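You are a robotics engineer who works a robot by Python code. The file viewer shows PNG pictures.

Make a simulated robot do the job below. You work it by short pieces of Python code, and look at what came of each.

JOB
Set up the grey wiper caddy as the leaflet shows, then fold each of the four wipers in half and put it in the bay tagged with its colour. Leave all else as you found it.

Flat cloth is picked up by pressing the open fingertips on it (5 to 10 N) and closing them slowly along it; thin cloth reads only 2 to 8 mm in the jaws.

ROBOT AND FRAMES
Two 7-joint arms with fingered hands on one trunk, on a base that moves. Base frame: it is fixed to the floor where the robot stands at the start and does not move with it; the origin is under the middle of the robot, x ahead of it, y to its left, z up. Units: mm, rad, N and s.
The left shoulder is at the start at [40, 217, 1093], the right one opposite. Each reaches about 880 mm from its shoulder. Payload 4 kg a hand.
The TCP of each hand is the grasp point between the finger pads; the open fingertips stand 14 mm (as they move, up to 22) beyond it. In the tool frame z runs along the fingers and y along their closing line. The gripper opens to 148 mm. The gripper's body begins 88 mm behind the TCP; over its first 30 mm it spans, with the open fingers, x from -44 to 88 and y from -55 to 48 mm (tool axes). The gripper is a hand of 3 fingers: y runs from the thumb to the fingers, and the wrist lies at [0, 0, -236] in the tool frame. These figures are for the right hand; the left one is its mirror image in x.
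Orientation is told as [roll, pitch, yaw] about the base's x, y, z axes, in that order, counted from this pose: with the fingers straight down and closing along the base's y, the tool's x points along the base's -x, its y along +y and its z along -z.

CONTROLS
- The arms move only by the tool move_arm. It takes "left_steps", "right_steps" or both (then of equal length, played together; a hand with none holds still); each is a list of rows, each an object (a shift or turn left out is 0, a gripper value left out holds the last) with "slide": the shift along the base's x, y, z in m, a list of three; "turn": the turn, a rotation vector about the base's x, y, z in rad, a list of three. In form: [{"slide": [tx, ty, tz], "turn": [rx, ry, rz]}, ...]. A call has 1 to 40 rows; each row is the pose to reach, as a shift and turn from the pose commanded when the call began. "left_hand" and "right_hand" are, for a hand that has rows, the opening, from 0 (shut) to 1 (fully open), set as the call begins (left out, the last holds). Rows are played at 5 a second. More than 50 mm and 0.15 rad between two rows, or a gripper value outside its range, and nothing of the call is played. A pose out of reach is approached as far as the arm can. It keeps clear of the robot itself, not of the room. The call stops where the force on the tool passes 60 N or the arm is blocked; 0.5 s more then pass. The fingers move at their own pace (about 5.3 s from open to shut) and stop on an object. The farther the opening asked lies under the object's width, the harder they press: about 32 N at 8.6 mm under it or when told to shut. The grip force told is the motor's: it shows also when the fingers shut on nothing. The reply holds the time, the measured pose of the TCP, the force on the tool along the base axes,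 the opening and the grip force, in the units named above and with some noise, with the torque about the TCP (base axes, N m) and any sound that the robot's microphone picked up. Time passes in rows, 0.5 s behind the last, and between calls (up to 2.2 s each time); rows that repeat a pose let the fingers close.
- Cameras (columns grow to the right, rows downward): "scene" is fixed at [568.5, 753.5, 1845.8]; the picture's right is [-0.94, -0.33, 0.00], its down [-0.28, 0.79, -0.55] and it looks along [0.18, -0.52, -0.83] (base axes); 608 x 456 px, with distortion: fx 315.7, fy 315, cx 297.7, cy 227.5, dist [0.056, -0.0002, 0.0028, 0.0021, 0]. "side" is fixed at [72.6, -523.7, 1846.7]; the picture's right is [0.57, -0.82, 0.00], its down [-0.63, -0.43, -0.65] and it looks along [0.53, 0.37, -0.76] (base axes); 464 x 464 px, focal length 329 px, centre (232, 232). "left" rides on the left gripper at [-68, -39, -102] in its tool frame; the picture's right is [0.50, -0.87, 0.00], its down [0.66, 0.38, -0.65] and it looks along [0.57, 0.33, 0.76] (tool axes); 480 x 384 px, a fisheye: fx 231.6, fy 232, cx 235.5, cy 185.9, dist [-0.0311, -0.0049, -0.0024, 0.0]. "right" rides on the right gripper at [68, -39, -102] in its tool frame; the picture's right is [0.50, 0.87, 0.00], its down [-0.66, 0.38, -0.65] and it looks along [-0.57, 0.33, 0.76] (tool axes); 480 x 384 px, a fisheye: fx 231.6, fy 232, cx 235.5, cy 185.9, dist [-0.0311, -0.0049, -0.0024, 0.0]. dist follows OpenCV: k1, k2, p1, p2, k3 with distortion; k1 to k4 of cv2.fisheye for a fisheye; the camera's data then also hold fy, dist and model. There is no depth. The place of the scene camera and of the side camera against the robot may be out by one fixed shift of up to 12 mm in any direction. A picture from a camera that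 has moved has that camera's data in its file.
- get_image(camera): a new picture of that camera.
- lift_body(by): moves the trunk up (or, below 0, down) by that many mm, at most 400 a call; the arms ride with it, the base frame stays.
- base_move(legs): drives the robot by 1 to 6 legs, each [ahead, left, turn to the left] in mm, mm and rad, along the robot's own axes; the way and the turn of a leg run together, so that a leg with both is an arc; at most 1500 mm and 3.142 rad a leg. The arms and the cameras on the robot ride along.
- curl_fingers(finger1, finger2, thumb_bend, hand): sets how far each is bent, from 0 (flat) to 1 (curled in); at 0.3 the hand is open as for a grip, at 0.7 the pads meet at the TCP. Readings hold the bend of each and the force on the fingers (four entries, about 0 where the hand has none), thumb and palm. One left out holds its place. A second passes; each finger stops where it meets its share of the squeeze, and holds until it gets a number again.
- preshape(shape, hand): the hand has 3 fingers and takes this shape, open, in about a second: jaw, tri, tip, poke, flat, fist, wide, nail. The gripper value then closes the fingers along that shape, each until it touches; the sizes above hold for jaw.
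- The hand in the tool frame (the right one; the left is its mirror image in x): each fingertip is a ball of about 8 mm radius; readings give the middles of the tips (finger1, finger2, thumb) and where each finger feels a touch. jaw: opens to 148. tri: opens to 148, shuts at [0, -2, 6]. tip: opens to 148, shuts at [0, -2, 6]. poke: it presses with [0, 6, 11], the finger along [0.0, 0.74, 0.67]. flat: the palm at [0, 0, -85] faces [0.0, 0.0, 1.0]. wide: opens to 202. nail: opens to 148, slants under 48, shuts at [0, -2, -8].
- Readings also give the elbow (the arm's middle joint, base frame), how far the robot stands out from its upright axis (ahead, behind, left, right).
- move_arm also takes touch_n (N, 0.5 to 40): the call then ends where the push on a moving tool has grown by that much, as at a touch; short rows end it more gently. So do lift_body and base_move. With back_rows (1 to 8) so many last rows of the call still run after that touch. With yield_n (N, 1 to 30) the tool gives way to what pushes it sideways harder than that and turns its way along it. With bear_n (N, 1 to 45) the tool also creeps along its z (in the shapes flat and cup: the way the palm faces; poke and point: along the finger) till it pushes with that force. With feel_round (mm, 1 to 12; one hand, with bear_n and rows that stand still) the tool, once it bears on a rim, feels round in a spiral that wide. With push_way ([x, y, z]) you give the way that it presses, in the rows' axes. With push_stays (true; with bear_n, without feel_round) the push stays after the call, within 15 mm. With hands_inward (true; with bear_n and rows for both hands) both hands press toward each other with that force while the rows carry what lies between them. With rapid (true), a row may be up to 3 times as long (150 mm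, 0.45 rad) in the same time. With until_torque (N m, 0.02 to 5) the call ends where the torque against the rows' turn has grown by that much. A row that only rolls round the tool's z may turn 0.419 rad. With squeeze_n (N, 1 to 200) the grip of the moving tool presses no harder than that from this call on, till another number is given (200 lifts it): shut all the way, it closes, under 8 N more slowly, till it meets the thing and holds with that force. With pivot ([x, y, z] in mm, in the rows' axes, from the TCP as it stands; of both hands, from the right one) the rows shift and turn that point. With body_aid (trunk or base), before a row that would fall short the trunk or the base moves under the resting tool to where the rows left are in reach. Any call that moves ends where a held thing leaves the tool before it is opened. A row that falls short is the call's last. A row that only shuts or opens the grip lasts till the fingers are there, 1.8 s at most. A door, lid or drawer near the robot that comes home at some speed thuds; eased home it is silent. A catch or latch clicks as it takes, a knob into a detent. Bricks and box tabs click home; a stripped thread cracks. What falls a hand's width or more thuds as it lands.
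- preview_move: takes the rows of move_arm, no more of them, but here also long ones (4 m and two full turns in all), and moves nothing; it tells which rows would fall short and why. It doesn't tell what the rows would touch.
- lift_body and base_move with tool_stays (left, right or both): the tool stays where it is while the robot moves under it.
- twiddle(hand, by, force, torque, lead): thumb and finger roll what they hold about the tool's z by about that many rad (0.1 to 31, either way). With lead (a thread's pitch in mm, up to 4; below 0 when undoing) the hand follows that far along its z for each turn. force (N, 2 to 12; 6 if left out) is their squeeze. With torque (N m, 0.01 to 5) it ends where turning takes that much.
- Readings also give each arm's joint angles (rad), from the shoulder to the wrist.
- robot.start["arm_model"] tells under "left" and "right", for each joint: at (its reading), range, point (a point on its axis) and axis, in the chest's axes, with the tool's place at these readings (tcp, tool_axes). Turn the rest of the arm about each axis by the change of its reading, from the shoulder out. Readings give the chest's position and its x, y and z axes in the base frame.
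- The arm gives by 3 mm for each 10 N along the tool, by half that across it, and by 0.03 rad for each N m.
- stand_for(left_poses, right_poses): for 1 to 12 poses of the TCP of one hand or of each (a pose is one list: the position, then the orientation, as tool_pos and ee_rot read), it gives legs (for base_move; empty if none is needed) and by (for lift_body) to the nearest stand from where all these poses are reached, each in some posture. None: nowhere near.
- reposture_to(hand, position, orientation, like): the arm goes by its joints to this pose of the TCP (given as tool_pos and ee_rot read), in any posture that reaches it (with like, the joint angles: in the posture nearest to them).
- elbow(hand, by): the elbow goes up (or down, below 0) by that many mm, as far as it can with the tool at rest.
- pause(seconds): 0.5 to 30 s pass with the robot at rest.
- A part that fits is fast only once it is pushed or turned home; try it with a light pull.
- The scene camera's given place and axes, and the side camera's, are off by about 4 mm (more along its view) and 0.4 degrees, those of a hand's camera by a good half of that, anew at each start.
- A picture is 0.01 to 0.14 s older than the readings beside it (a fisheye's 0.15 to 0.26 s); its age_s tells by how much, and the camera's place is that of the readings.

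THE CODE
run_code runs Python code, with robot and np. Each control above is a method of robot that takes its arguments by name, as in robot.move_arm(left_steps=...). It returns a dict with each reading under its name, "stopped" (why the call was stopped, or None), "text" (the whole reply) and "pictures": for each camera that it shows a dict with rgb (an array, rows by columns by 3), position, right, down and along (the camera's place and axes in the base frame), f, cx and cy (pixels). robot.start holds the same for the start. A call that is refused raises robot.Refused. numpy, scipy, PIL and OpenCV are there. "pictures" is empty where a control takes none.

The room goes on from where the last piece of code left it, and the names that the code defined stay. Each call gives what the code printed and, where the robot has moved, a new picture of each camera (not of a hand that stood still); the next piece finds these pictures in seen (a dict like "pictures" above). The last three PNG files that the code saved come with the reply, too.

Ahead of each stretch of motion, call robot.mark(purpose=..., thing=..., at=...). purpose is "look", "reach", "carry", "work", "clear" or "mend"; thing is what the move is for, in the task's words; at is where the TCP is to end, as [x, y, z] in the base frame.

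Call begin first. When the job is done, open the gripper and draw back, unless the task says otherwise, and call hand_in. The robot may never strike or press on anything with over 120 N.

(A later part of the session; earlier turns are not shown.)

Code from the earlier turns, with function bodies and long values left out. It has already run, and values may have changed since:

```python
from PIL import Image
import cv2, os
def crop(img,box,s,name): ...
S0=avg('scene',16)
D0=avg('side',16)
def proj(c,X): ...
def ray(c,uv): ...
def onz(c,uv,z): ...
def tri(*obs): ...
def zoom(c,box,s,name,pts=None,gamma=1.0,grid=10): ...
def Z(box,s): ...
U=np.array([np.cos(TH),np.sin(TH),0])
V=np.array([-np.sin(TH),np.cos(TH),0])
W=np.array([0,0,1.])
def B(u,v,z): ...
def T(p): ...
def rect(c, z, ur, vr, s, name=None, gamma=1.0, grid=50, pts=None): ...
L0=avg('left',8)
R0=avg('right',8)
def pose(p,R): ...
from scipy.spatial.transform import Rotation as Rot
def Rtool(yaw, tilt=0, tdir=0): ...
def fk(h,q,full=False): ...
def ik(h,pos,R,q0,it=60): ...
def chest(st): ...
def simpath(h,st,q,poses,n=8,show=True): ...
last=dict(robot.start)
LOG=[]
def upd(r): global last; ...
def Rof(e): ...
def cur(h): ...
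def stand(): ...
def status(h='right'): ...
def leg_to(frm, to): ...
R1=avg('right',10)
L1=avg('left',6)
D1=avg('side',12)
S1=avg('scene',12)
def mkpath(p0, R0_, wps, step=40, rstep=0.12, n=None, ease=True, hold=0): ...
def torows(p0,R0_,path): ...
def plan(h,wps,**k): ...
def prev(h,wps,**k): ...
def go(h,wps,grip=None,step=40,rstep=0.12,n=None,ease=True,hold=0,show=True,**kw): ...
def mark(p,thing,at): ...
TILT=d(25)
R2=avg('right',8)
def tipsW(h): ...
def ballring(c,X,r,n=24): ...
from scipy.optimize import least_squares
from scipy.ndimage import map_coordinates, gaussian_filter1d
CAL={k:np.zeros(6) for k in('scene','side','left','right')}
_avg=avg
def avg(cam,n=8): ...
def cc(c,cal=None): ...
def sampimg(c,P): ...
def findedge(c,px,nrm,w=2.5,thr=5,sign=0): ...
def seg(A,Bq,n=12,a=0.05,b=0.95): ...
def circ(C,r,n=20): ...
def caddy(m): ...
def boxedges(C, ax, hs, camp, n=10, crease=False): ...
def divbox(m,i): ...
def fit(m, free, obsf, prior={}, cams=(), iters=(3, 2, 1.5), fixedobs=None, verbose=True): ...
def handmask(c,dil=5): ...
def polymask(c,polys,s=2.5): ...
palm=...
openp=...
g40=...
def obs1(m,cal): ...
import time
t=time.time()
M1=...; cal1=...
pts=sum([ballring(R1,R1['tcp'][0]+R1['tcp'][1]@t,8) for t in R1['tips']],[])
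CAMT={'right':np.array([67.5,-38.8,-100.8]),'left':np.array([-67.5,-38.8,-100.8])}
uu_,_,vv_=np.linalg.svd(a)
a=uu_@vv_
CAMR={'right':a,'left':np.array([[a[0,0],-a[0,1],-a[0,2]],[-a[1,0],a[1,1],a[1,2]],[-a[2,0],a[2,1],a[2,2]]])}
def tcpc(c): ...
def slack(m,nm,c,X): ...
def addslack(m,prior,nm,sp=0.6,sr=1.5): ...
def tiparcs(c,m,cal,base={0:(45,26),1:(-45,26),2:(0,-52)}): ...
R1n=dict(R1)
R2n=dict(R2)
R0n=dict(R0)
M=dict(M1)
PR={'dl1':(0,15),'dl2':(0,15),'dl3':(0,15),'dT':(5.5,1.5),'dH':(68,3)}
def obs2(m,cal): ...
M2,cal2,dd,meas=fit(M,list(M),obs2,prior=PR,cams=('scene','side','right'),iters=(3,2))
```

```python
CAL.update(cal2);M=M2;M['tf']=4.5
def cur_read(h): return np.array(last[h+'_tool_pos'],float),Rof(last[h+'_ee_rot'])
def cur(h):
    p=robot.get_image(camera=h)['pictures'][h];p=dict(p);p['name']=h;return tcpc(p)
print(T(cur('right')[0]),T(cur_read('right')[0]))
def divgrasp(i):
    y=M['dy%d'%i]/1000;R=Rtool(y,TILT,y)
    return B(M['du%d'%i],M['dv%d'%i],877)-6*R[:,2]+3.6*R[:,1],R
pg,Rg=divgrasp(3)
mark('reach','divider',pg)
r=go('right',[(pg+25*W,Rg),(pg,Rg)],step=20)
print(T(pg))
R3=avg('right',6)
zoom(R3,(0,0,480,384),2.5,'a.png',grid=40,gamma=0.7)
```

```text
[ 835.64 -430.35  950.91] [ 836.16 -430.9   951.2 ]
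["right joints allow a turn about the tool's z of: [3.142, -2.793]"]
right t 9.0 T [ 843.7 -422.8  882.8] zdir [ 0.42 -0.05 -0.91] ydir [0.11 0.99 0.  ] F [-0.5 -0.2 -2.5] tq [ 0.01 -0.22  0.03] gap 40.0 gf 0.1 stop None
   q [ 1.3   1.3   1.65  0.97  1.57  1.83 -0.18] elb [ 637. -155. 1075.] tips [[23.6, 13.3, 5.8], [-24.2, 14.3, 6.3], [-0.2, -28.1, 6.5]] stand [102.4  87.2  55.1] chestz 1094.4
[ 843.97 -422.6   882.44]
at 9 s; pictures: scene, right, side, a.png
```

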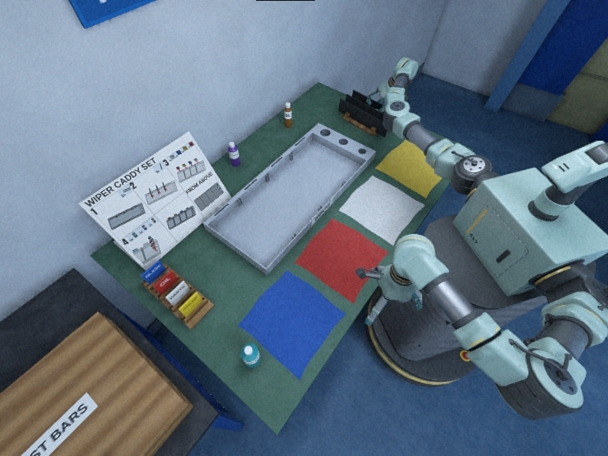

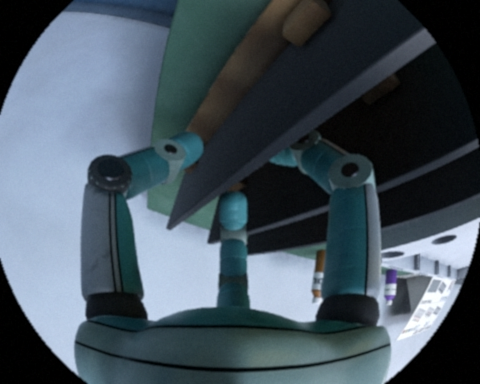

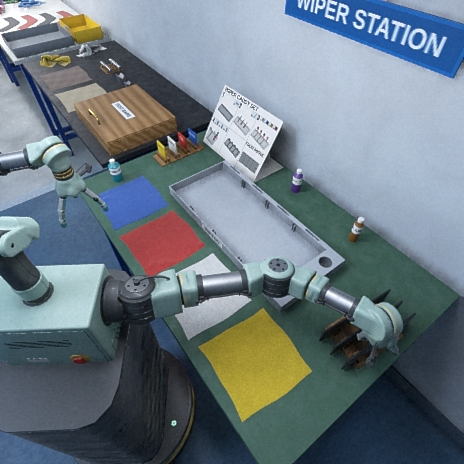

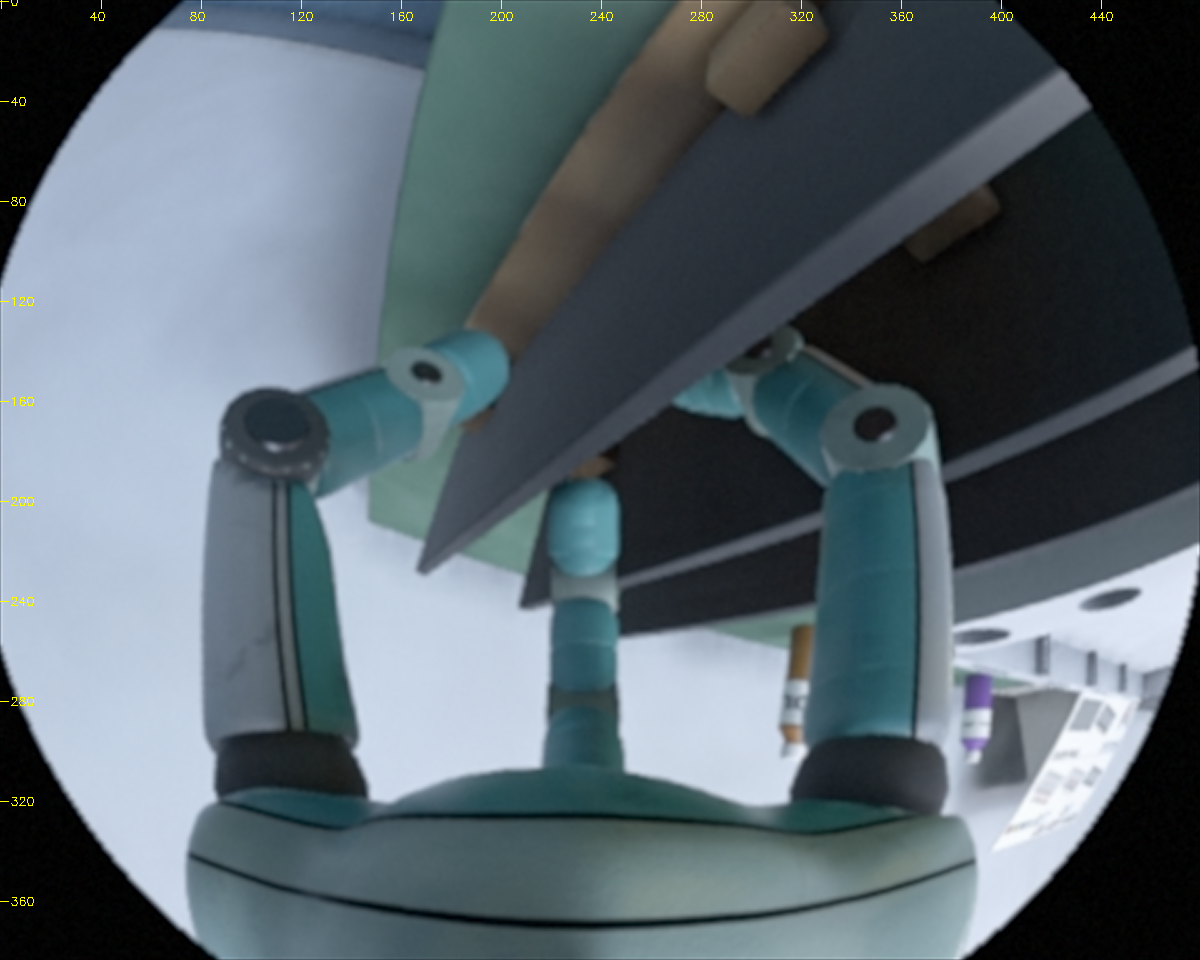

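```python
def boxpts(C,ax,hs,n=30):
    out=[]
    for k in range(3):
        i,j=[x for x in range(3) if x!=k]
        for si in(-1,1):
            for sj in(-1,1):
                Mm=C+si*hs[i]*ax[i]+sj*hs[j]*ax[j];out+=list(seg(Mm-hs[k]*ax[k],Mm+hs[k]*ax[k],max(2,int(n*hs[k]/max(hs))),0,1)[0])
    return out
zoom(cc(R3),(140,0,480,270),3.5,'a.png',pts=boxpts(*divbox(M,3))+boxpts(*divbox(M,2)),gamma=0.7,grid=20)
def grip(h,val,rows=1,**kw):
    r=upd(robot.move_arm(**{h+'_steps':[{'slide':[0,0,0]}]*rows,h+'_hand':float(val)},**kw))
    ex=[l for l in r['text'].split('\n') if not l.startswith(('left_','right_','clock','trunk tr','robot x','stands out','chest ','right joints','left joints'))]
    if ex: print(ex)
    status(h);print('   ff',last[h+'_finger forces'],'bend',last[h+'_bend']);return r
mark('reach','divider',pg)
r=grip('right',0)
print(r['text'])
R4=avg('right',6)
zoom(cc(R4),(140,0,480,270),3.5,'b.png',pts=boxpts(*divbox(M,3))+boxpts(*divbox(M,2)),gamma=0.7,grid=20)
```

```text
right t 11.2 T [ 843.8 -422.8  882.2] zdir [ 0.42 -0.05 -0.91] ydir [ 0.11  0.99 -0.  ] F [-0.1 -0.8 -2. ] tq [ 0.08 -0.13  0.04] gap 8.1 gf 32.0 stop None
   q [ 1.3   1.3   1.65  0.97  1.57  1.82 -0.18] elb [ 637. -155. 1075.] tips [[6.7, 4.3, 3.0], [-2.5, 4.0, 5.1], [0.6, -11.3, 4.8]] stand [102.4  87.2  55.1] chestz 1094.4
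   ff [0.0, 0.0, 0.0, 0.0, 29.7, 0.0] bend [0.71, 0.71, 0.67]
clock: 11.2
left_tool_pos: [451.5, 365.2, 1023.1]
left_ee_rot: [0.002, 0.002, 0.644]
left_contact_force: [0.5, -0.9, 0.0]
left_mean force: [0.65, -0.84, 0.08]
left_wrist_torque: [0.14, 0.1, 0.01]
left_finger_gap: 148.0
left_finger_force: 0.0
left_shape: jaw
left_bend: [0.3, 0.3, 0.3]
left_finger forces: [0.0, 0.0, 0.0, 0.1, 0.1, 0.1]
left_fingertips: [[-70.8, 40.5, 5.8], [70.2, 41.2, 6.0], [0.7, -81.6, 5.9]]
left_joint angles: [1.981, 0.382, -1.602, 1.74, -1.833, 1.99, -0.864]
left_elbow: [221.0, 527.1, 1234.0]
right_tool_pos: [667.5, -668.2, 882.5]
right_ee_rot: [0.0, -0.436, -0.433]
right_contact_force: [-0.3, -0.7, -2.0]
right_mean force: [-0.38, -0.29, -2.17]
right_wrist_torque: [0.03, -0.15, 0.04]
right_finger_gap: 8.1
right_finger_force: 32.0
right_shape: jaw
right_bend: [0.71, 0.71, 0.67]
right_finger forces: [0.0, 0.0, 0.0, 0.0, 29.7, 0.0]
right_fingertips: [[6.7, 4.3, 3.0], [-2.5, 4.0, 5.1], [0.6, -11.3, 4.8]]
right_touch: [-, -, [0.0, -6.8, 4.7]]
right_joint angles: [1.3, 1.302, 1.653, 0.967, 1.566, 1.824, -0.182]
right_elbow: [556.0, -348.0, 1075.0]
right joints allow a turn about the tool's z of: [3.142, -2.793]
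trunk travel left (down, up): [-263.0, 242.0]
robot x, y, heading: [124.7, 50.4, 0.64]
stands out: [540.0, 280.0, 380.0, 920.0]
chest position: [130.9, 49.8, 1094.4]
chest axes: [[0.8005, 0.5994, -0.0029], [-0.5994, 0.8005, 0.0027], [0.0039, -0.0005, 1.0]]
at 11 s; pictures: scene, right, side, a.png, b.png
```

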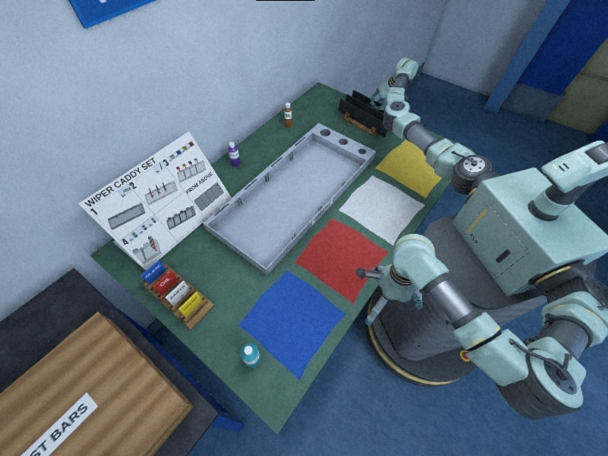

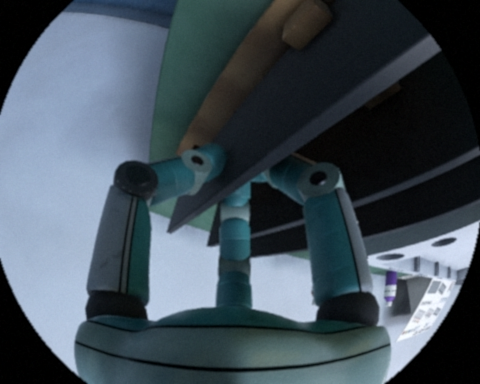

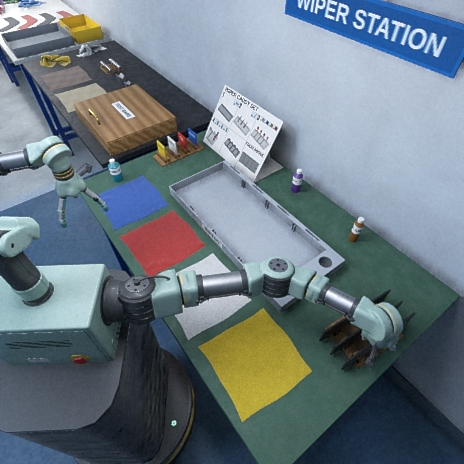

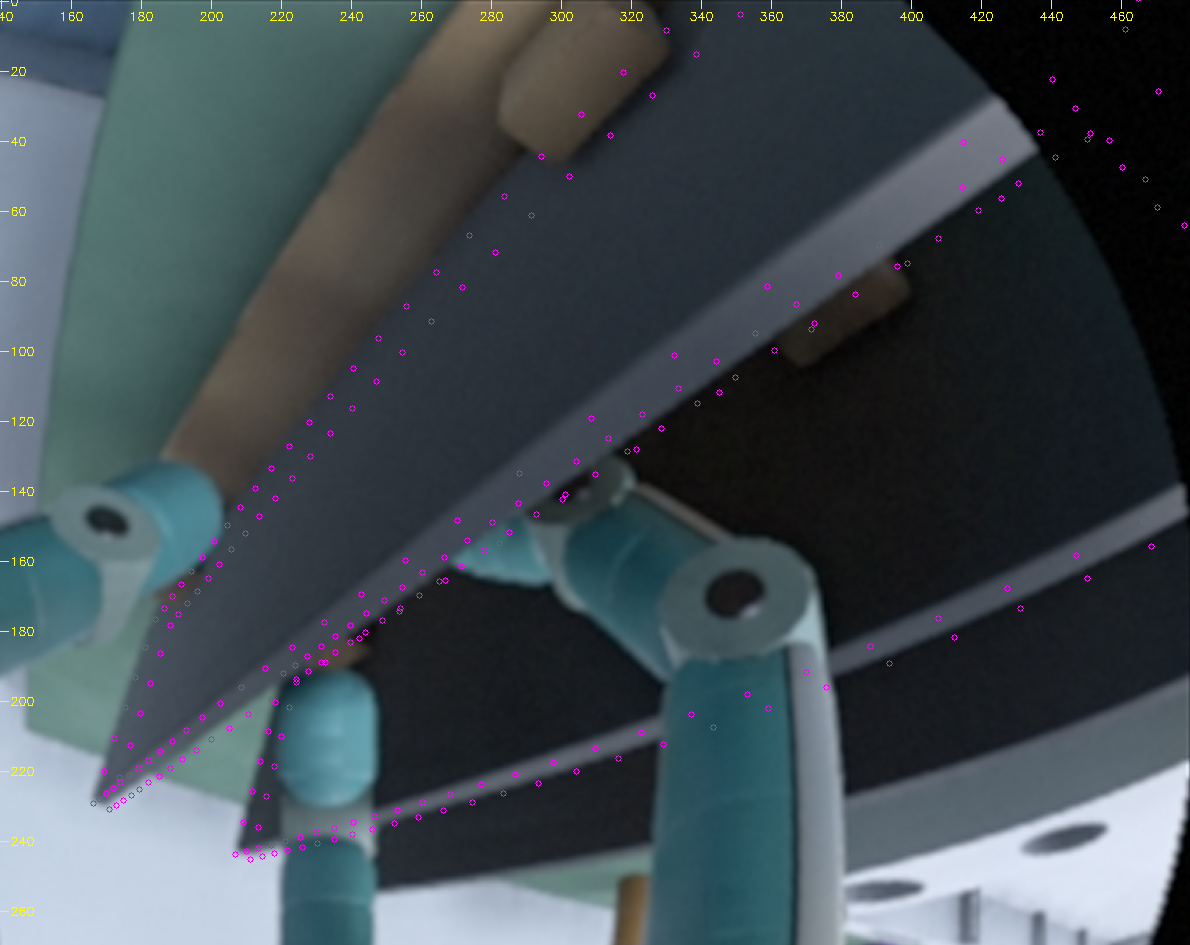

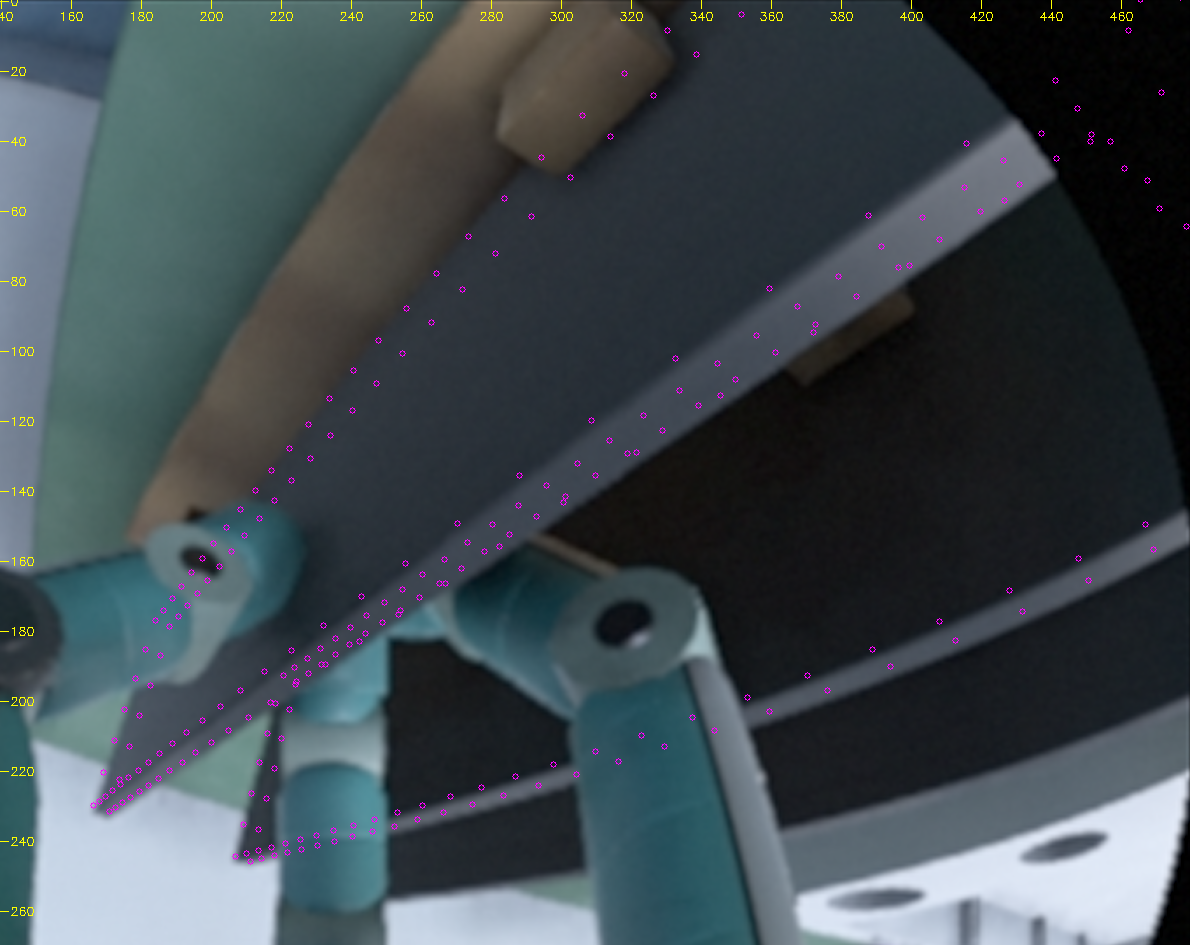

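```python
p,R=cur('right')
mark('carry','divider',B(834,417,875))
r=go('right',[(p+85*W,R)],step=20,hold=1)
R5=avg('right',6)
print(last['right_finger forces'],last.get('right_touch'))
zoom(cc(R5),(0,0,480,384),2.5,'a.png',gamma=0.7,grid=40)
```

```text
["right joints allow a turn about the tool's z of: [3.142, -2.793]"]
right t 13.1 T [ 844.3 -422.5  967.5] zdir [ 0.42 -0.05 -0.91] ydir [ 0.11  0.99 -0.  ] F [ 0.2 -0.5 -4.1] tq [ 0.05 -0.16  0.04] gap 8.1 gf 32.2 stop None
   q [ 1.32  1.37  1.29  0.91  1.61  2.15 -0.2 ] elb [ 629. -174. 1092.] tips [[6.7, 4.3, 3.0], [-2.5, 4.0, 5.1], [0.6, -11.3, 4.8]] stand [102.4  87.2  55.1] chestz 1094.4
[0.0, 0.1, 0.0, 0.0, 29.3, 0.0] [None, None, [0.0, -7.2, 5.1]]
at 13 s; pictures: scene, right, side, a.png
```

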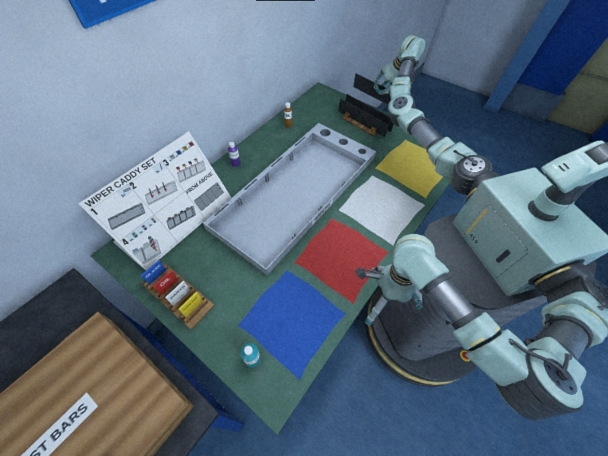

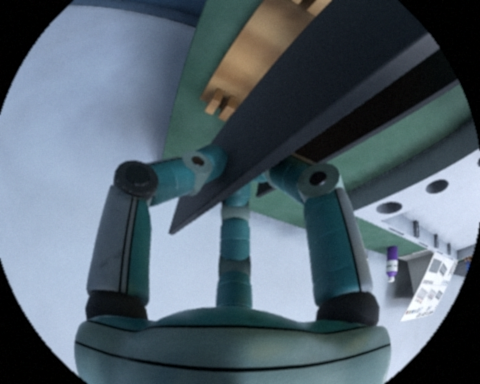

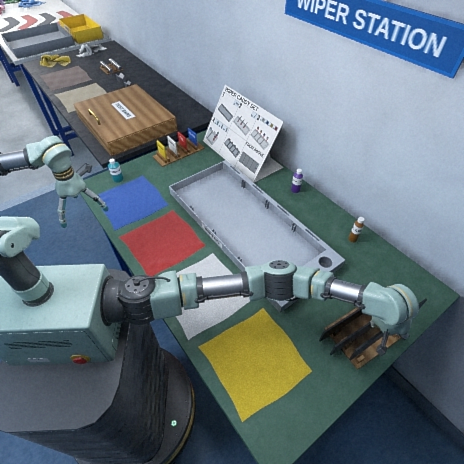

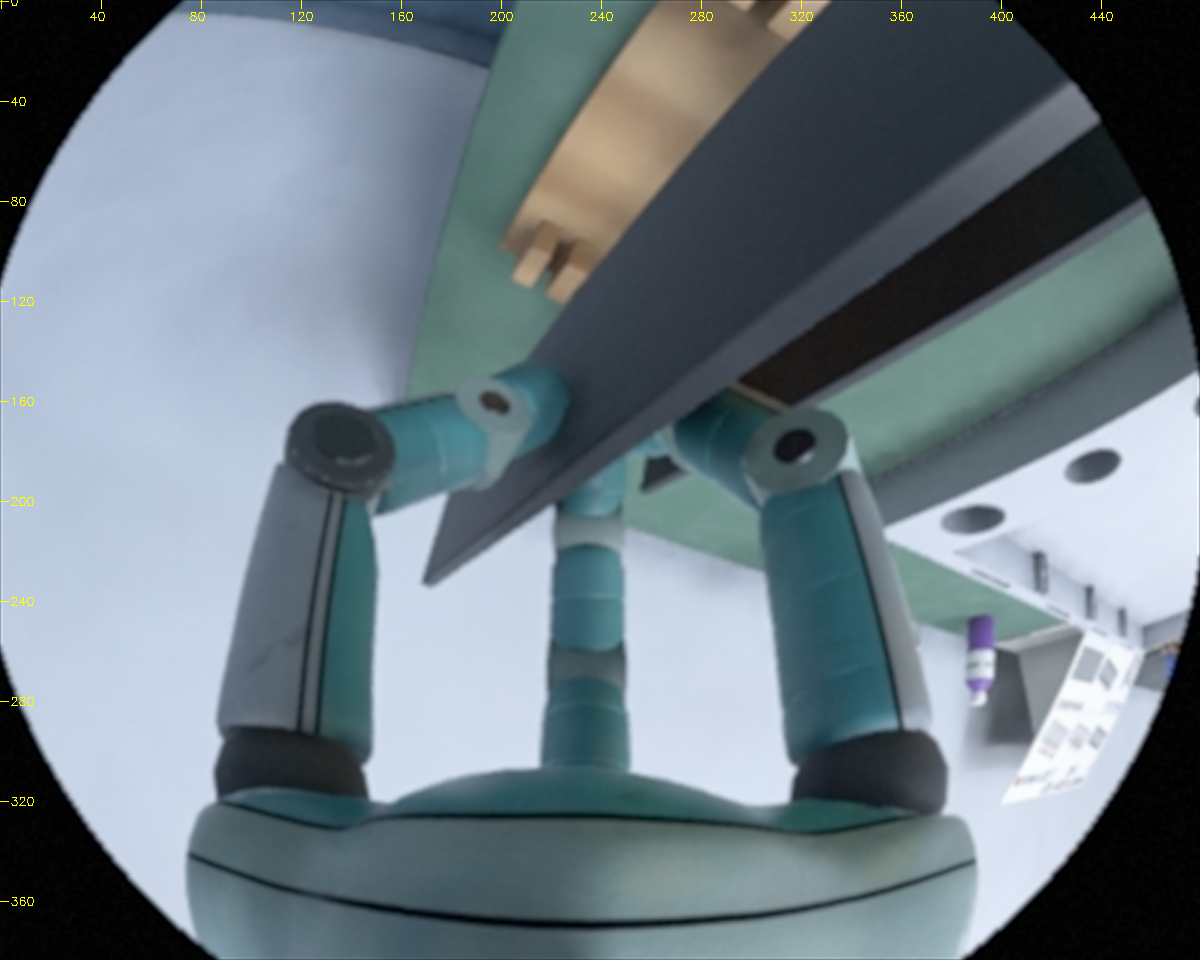

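```python
gcl=[palm,[(215,740),(280,465),(295,410),(375,405),(460,380),(540,360),(572,390),(555,430),(490,490),(380,515),(372,790)],[(790,780),(760,510),(660,460),(690,410),(740,380),(830,410),(865,490),(935,720),(950,760)],[(542,775),(555,480),(625,455),(632,775)]]
for c in (R4,R5): polymask(c,gcl)
D5=avg('side',10);S5=avg('scene',10)
PR.update({'tf':(4.5,0.05),'tb':(20.6,0.3),'dH':(68,10)})
addslack(M,PR,'R4');addslack(M,PR,'R5');addslack(M,PR,'R2',2,2)
def obs3(m,cal):
    o=[x for x in obs2(m,cal) if x[1]!='iF'];E,F=caddy(m)
    for c,nm in ((R4,'R4'),(R5,'R5')):
        for k in ('oR','h1','h2'): o.append((c,k,slack(m,nm,c,E[k][0]),E[k][1],{}))
    for i in (2,3):
        C,ax,hs=divbox(m,i)
        for k,e in boxedges(C,ax,hs,R4['position'],n=10,crease=True).items():
            if k[0]==1 or (k[0]==2 and k[1]==-1) or (i==2 and k[0]==0 and k[2]==-1): continue
            o.append((R4,(i,k),slack(m,'R4',R4,e[0]),e[1],{'thr':2.0,'ws':1.3}))
    return o
M3,cal3,dd,meas=fit(M,list(M),obs3,prior=PR,cams=('scene','side','right'),iters=(3,2))
for k,r in dd.items():
    if len(r) and k[1] in(id(R4)%1000,id(R5)%1000): print(k,len(r),'%.2f %.2f'%(np.median(r),np.median(np.abs(r))))
```

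```text
{'u0': '684.3±0.6', 'v0': '-161.7±0.6', 'zt': '863.6±0.8', 'psi': '-3.4±1.8', 'Lu': '316.3±0.9', 'Lv': '740.7±2.9', 'tf': '4.5±0.0', 'tb': '20.6±0.3', 'wb': '74.7±0.3', 'hv': '37.6±0.2', 'hu1': '250.0±0.7', 'hu2': '149.2±0.4', 'hu3': '49.3±0.2', 'hr1': '24.2±0.1', 'hr2': '20.8±0.1', 'hr3': '17.7±0.1', 'dzt': '896.5±0.7', 'dH': '70.3±2.1', 'dL': '287.2±1.1', 'dT': '5.5±0.1', 'du1': '856.8±1.0', 'dv1': '-326.6±0.6', 'dy1': '-109.0±2.4', 'dl1': '-0.0±8.4', 'du2': '852.7±1.1', 'dv2': '-376.6±0.5', 'dy2': '-111.4±2.1', 'dl2': '5.9±6.8', 'du3': '845.9±1.2', 'dv3': '-426.2±0.5', 'dy3': '-109.2±1.8', 'dl3': '-4.5±8.1', 'tr': '8.6±0.2', 'R1_0': '0.6±0.5', 'R1_1': '0.2±0.5', 'R1_2': '-0.5±0.5', 'R1_3': '-0.9±1.3', 'R1_4': '1.3±1.3', 'R1_5': '-0.7±1.3', 'R2_0': '-1.6±0.7', 'R2_1': '-0.0±0.5', 'R2_2': '-0.4±0.6', 'R2_3': '-0.0±1.3', 'R2_4': '0.8±1.5', 'R2_5': '-1.4±1.3', 'R0_0': '0.3±1.7', 'R0_1': '-1.1±1.3', 'R0_2': '0.7±1.3', 'R0_3': '-0.8±1.9', 'R0_4': '-0.8±1.7', 'R0_5': '-0.1±1.7', 'R4_0': '-0.1±0.5', 'R4_1': '-0.1±0.5', 'R4_2': '0.3±0.5', 'R4_3': '-1.6±1.1', 'R4_4': '0.2±1.1', 'R4_5': '1.3±1.1', 'R5_0': '-0.2±0.5', 'R5_1': '0.1±0.5', 'R5_2': '0.2±0.5', 'R5_3': '0.3±1.3', 'R5_4': '-0.3±1.3', 'R5_5': '0.4±1.3'}
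scene [-15.31  -2.97  -1.68   3.28   9.59  -5.03]
side [ 3.32 -4.69  5.61 -1.38  5.   -0.36]
right [ 1.36 -0.57 -2.74 -1.31  2.81  0.74]
('right', 520, 'oR') 9 -0.12 0.12
('right', 520, 'h1') 18 0.20 0.20
('right', 520, 'h2') 20 0.21 0.21
('right', 280, 'oR') 12 -0.09 0.09
('right', 280, 'h1') 20 0.08 0.10
('right', 280, 'h2') 20 0.10 0.10
('right', 520, (2, (0, -1, 1))) 10 -0.25 0.31
('right', 520, (2, (0, 1, 1))) 10 0.29 0.31
('right', 520, (2, (2, 1, -1))) 7 -0.22 0.22
('right', 520, (3, (0, -1, -1))) 8 -0.05 0.56
('right', 520, (3, (0, -1, 1))) 15 0.46 0.68
('right', 520, (3, (0, 1, 1))) 14 -0.12 0.17
('right', 520, (3, (2, 1, -1))) 4 0.07 0.07
at 13 s; pictures: none, as the robot has not moved
```

```python
CAL.update(cal3);M=M3
def held_nom(i,c):
    C,ax,hs=divbox(M,i);p,R=tcpc(c);return {'C':R.T@(C-p),'ax':[R.T@a for a in ax],'hs':hs}
HN=held_nom(3,R4);print(HN)
GP=np.array([1.5,-3.8,4.5])
def heldbox(m,HN,p,R):
    ax=np.array(HN['ax']);Rr=Rot.from_rotvec(ax.T@np.array([m['ra'],m['rb'],m['rc']])/1000).as_matrix()
    C=GP+Rr@(HN['C']-GP)+ax.T@np.array([m['ta'],m['tb_'],m['tc']])
    return p+R@C,[R@Rr@a for a in ax],HN['hs']
def heldfit(c,HN,fixed=(),m0=None,iters=(9,4,2),verbose=True):
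    p,R=tcpc(c);m=dict(m0 or {k:0. for k in('ra','rb','rc','ta','tb_','tc')})
    def ob(m,cal):
        C,ax,hs=heldbox(m,HN,p,R);o=[]
        for k,e in boxedges(C,ax,hs,c['position'],n=14,crease=True).items():
            if k[0]==1 or (k[0]==2 and k[1]==-1): continue
            o.append((c,k,*e,{'thr':2.0,'ws':0.6 if (k[0]==0 and k[2]==1) else 1}))
        for f in fixed:
            for k,e in boxedges(C,ax,hs,f['position'],n=6).items():
                if k[0]==2 : o.append((f,k,*e,{'thr':4,'ws':0.5,'w':0.3}))
        return o
    pr={'ra':(0,60),'rb':(0,30),'rc':(0,40),'ta':(0,0.7),'tb_':(0,0.7),'tc':(0,0.6)}
    mm,_,dd,meas=fit(m,list(m),ob,prior=pr,iters=iters,verbose=verbose)
    if verbose: print({k[2]:(len(r),round(float(np.median(np.abs(r))),2)) for k,r in dd.items() if len(r)})
    return mm
H5=heldfit(R5,HN,m0={'ra':40,'rb':0,'rc':10,'ta':0,'tb_':0,'tc':0})
bx=heldbox(H5,HN,*tcpc(R5));print(T(bx[0]),[T(a) for a in bx[1]])
zoom(cc(R5),(140,0,480,270),3.5,'a.png',pts=boxpts(*bx),gamma=0.7,grid=20)
zoom(cc(D5),(340,270,450,380),9,'b.png',pts=boxpts(*bx,n=12),gamma=0.7)
zoom(cc(S5),(335,60,425,140),11,'c.png',pts=boxpts(*bx,n=12),gamma=0.7)
```

```text
{'C': array([ 6.66, -3.35, 19.98]), 'ax': [array([-0.91,  0.  ,  0.42]), array([0., 1., 0.]), array([-0.42,  0.  , -0.91])], 'hs': [np.float64(143.6010754415951), np.float64(2.7416265584878543), np.float64(35.17121957834047)]}
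{'ra': '-21.3±2.7', 'rb': '-4.3±2.3', 'rc': '12.2±1.5', 'ta': '0.2±0.7', 'tb_': '0.5±0.2', 'tc': '0.2±0.3'}
{(0, -1, -1): (14, 0.11), (0, -1, 1): (20, 0.58), (0, 1, 1): (19, 0.22), (2, 1, -1): (7, 0.17)}
[ 846.58 -425.95  946.73] [array([ 1. , -0.1,  0. ]), array([ 0.1 ,  0.99, -0.03]), array([-0.  ,  0.03,  1.  ])]
at 13 s; pictures: a.png, b.png, c.png
```

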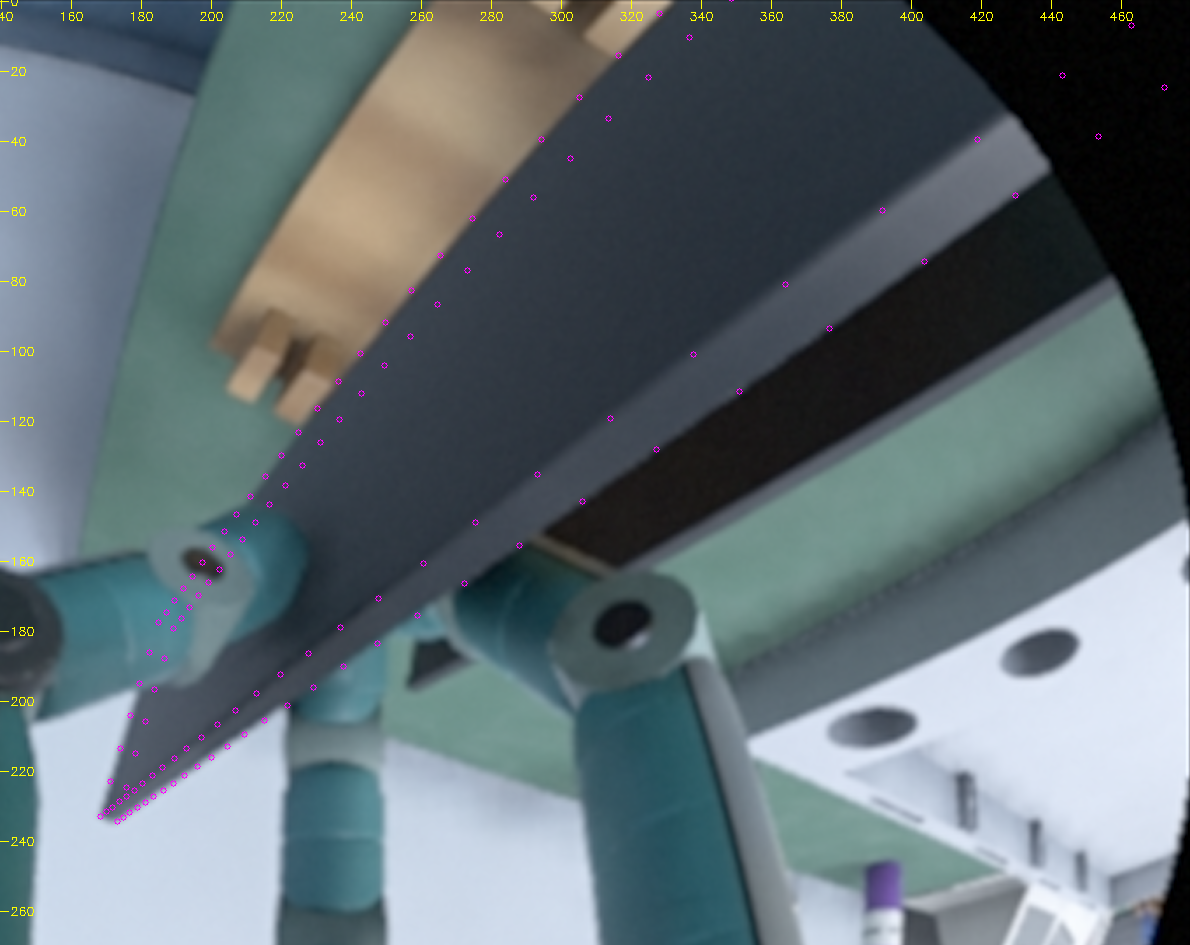

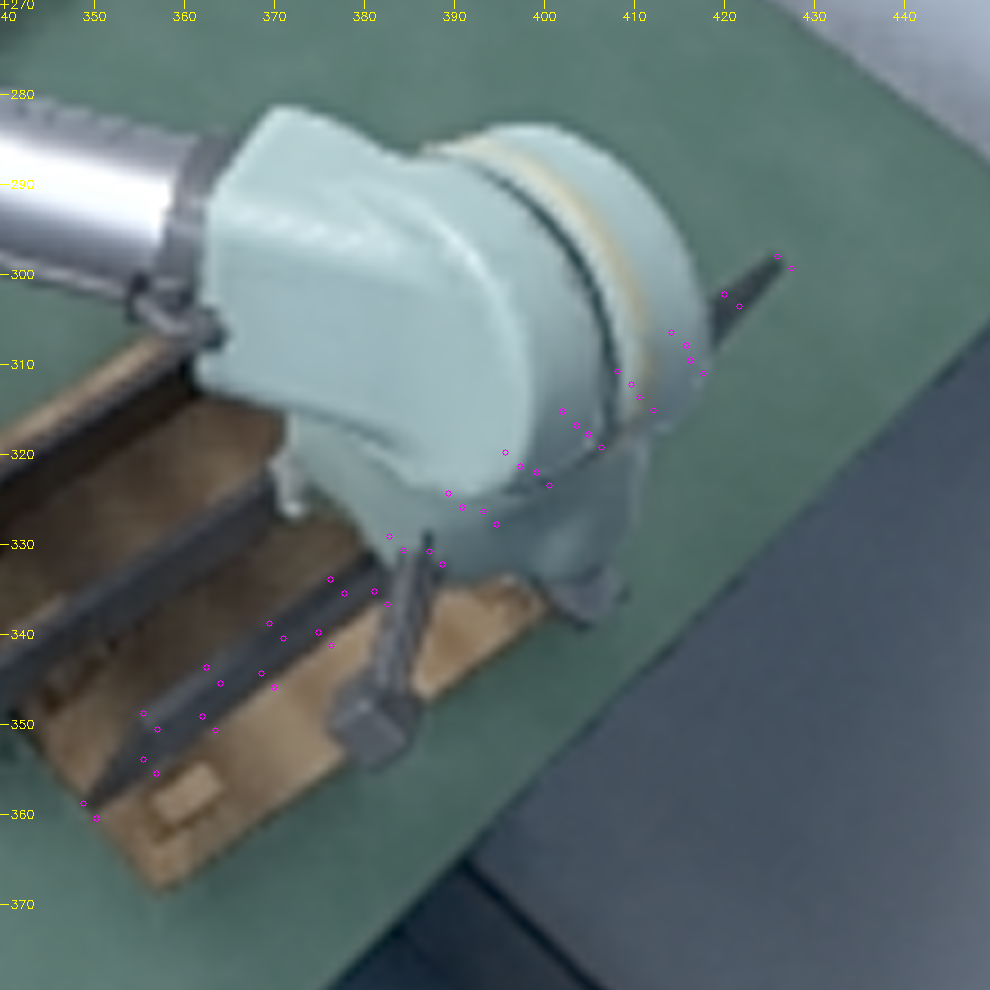

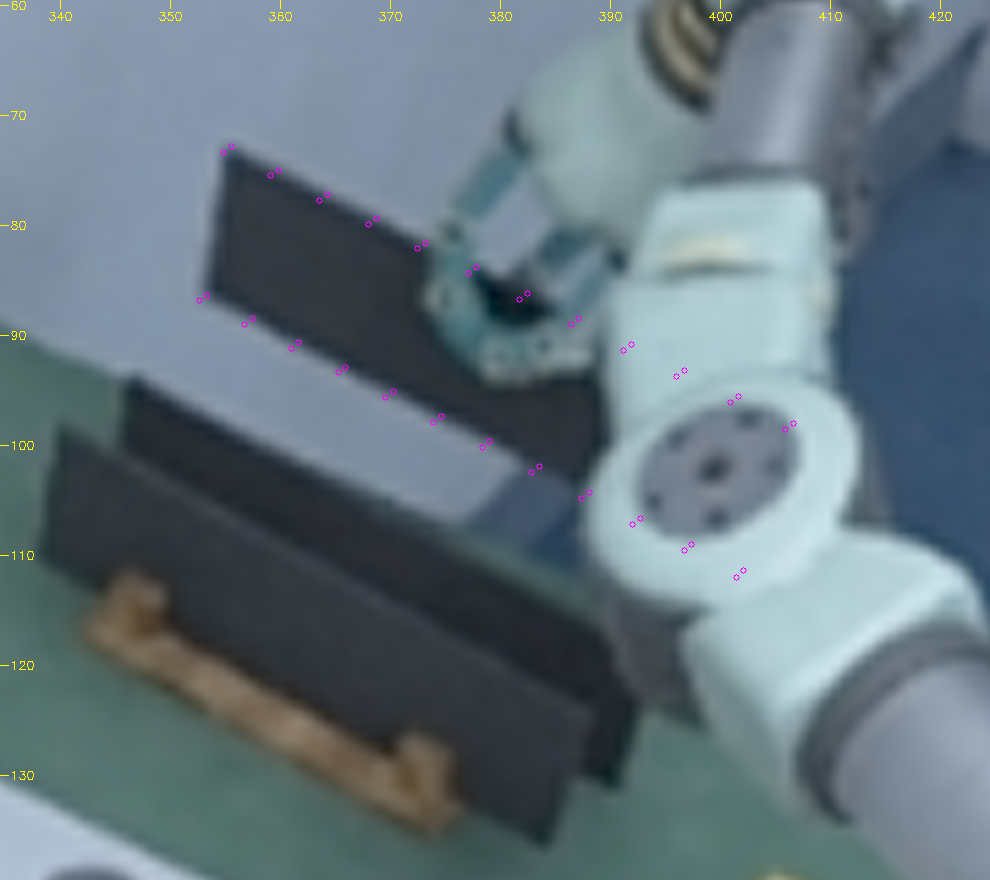

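```python
SLOT={3:238.6,2:405.5,1:572.4}
def div_target(Hm,HN,b,zb,a=150.1,Mm=None,dyaw=0):
    Mm=Mm or M;E,F=caddy(Mm);ps=Mm['psi']/1000+dyaw
    eu=np.cos(ps)*U+np.sin(ps)*V;ev=-np.sin(ps)*U+np.cos(ps)*V
    C,ax,hs=heldbox(Hm,HN,np.zeros(3),np.eye(3))
    R=np.array([eu,ev,W]).T@np.array(ax)
    u_,_,v_=np.linalg.svd(R);R=u_@v_
    return F(a,b,zb+hs[2])-R@C,R
pt,Rt=div_target(H5,HN,SLOT[1],14)
print(T(pt))
p,R=cur('right')
mid=B(838,200,T(pt)[2]+22)
mark('carry','divider',pt-55*W)
r=go('right',[(mid,Rt),(pt,Rt)],step=45,hold=1)
R6=avg('right',8);polymask(R6,gcl);D6=avg('side',10);S6=avg('scene',10)
H6=heldfit(R6,HN,m0=H5,iters=(4,2))
bx=heldbox(H6,HN,*tcpc(R6));print(T(bx[0]),[T(a) for a in bx[1]])
zoom(cc(R6),(0,0,480,384),2.5,'a.png',gamma=0.8,grid=40)
```

```text
[833.81 412.91 933.57]
["right joints allow a turn about the tool's z of: [1.745, -4.712]"]
right t 18.0 T [834.1 413.5 933.8] zdir [ 0.42  0.02 -0.91] ydir [0.02 1.   0.03] F [ 0.1 -0.3 -3.2] tq [ 0.06 -0.14  0.03] gap 8.1 gf 32.2 stop None
   q [1.28 0.01 0.47 1.01 1.62 2.22 1.2 ] elb [ 522.  281. 1014.] tips [[6.7, 4.3, 3.0], [-2.5, 4.0, 5.1], [0.6, -11.3, 4.8]] stand [102.4  87.2  55.1] chestz 1093.2
{'ra': '-30.2±2.6', 'rb': '-8.5±2.4', 'rc': '23.1±1.5', 'ta': '0.2±0.7', 'tb_': '0.7±0.2', 'tc': '-0.1±0.3'}
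{(0, -1, -1): (14, 0.08), (0, -1, 1): (20, 0.38), (0, 1, 1): (19, 0.38), (2, 1, -1): (7, 0.14)}
[836.73 410.86 912.73] [array([1.  , 0.01, 0.  ]), array([-0.01,  1.  , -0.01]), array([-0.  ,  0.01,  1.  ])]
at 18 s; pictures: scene, right, side, a.png
```

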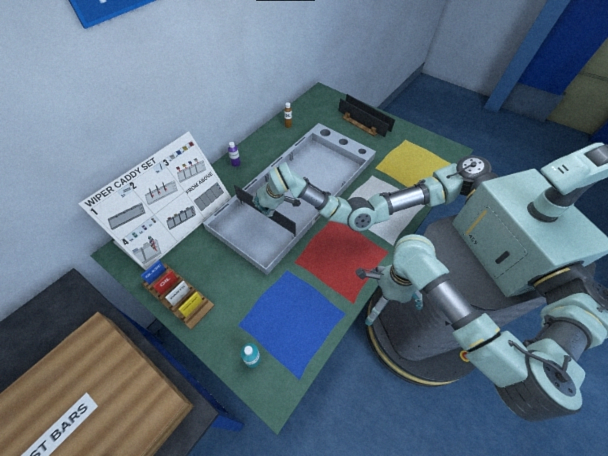

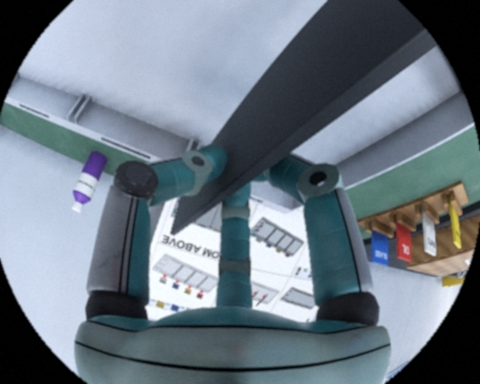

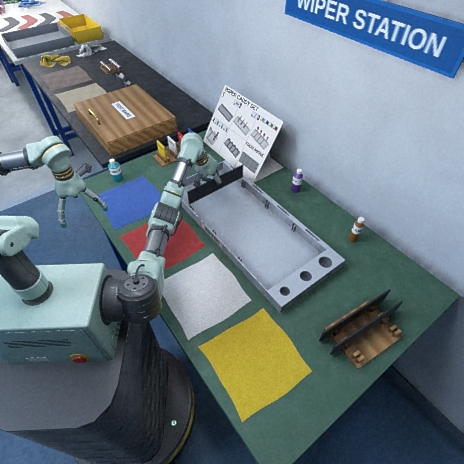

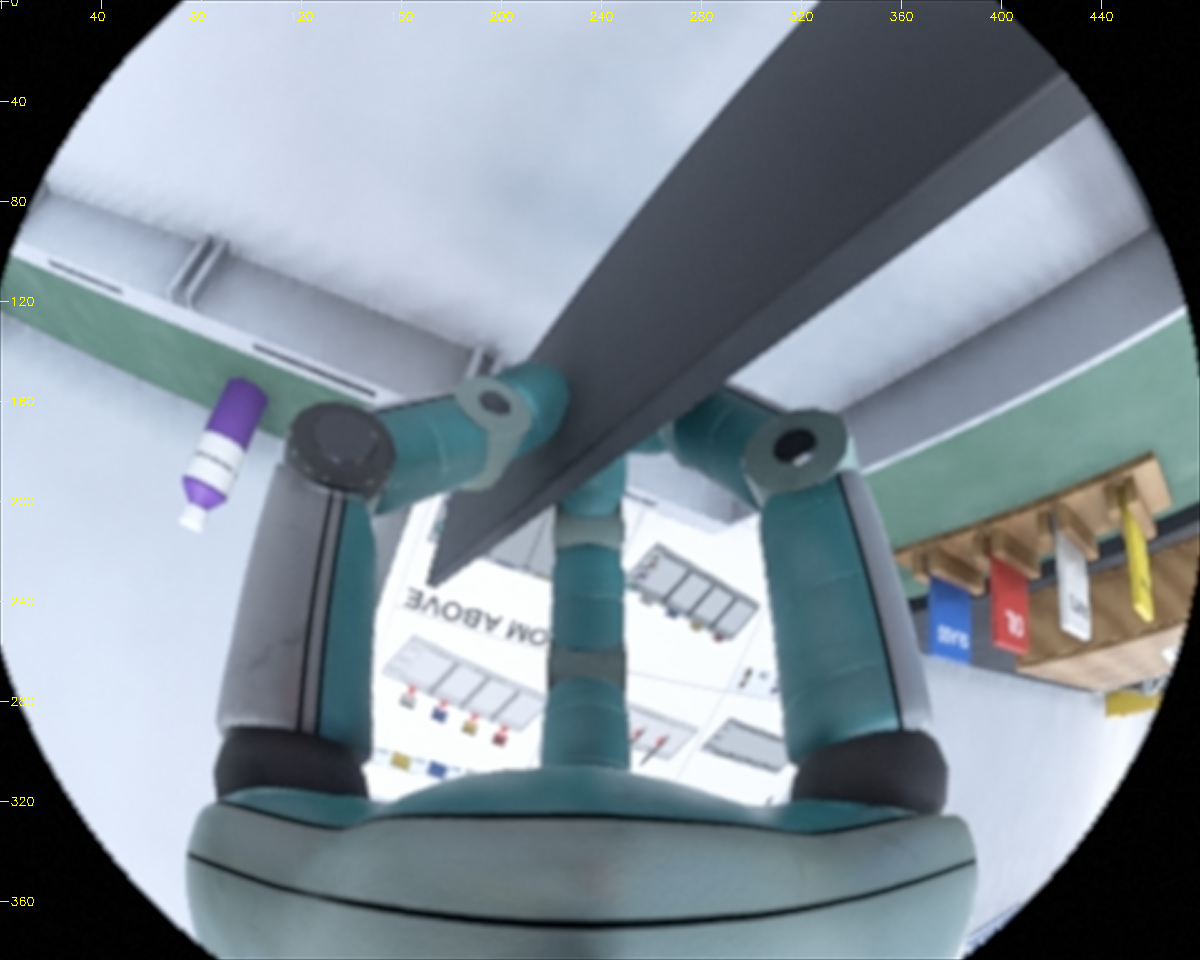

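```python
def rectp(c,O,ex,ey,xr,yr,s,name,gamma=1.0,grid=10,pts=None,norm=False):
    xs=np.arange(xr[0],xr[1],np.sign(xr[1]-xr[0])/s);ys=np.arange(yr[0],yr[1],np.sign(yr[1]-yr[0])/s)
    xx,yy=np.meshgrid(xs,ys);X=O+xx.reshape(-1,1)*ex+yy.reshape(-1,1)*ey
    px=proj(c,X).astype(np.float32).reshape(len(ys),len(xs),2)
    out=cv2.remap(c.get('fl',c['rgb']).astype(np.float32),px[...,0],px[...,1],cv2.INTER_CUBIC)
    if norm: lo,hi=np.percentile(out,[1,99]);out=(out-lo)/(hi-lo)*255
    out=(255*(np.clip(out,0,255)/255)**gamma).astype(np.uint8).copy()
    if grid:
        for x in range(int(np.ceil(min(xr)/grid)*grid),int(max(xr)),grid):
            X_=int(abs(x-xr[0])*s);cv2.line(out,(X_,0),(X_,10),(255,0,0),1);cv2.putText(out,str(x),(X_-12,22),0,0.4,(255,0,0),1)
            for y in range(int(np.ceil(min(yr)/grid)*grid),int(max(yr)),grid): cv2.circle(out,(X_,int(abs(y-yr[0])*s)),1,(255,0,0),-1)
        for y in range(int(np.ceil(min(yr)/grid)*grid),int(max(yr)),grid):
            Y_=int(abs(y-yr[0])*s);cv2.line(out,(0,Y_),(10,Y_),(255,0,0),1);cv2.putText(out,str(y),(12,Y_+4),0,0.4,(255,0,0),1)
    if name: Image.fromarray(out).save(name)
    return out
def cax(m):
    E,F=caddy(m);return F(0,0),F(1,0)-F(0,0),F(0,1)-F(0,0)
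O,eu,ev=cax(M)
_=rectp(cc(R6),O+287*eu,ev,W,(620,360),(20,-60),5,'a.png',norm=True)
_=rectp(cc(R6),O,ev,eu,(760,280),(340,200),3,'b.png',grid=20,norm=True)
zoom(cc(R6),(40,70,230,180),6,'c.png')
```

```text
at 18 s; pictures: a.png, b.png, c.png
```

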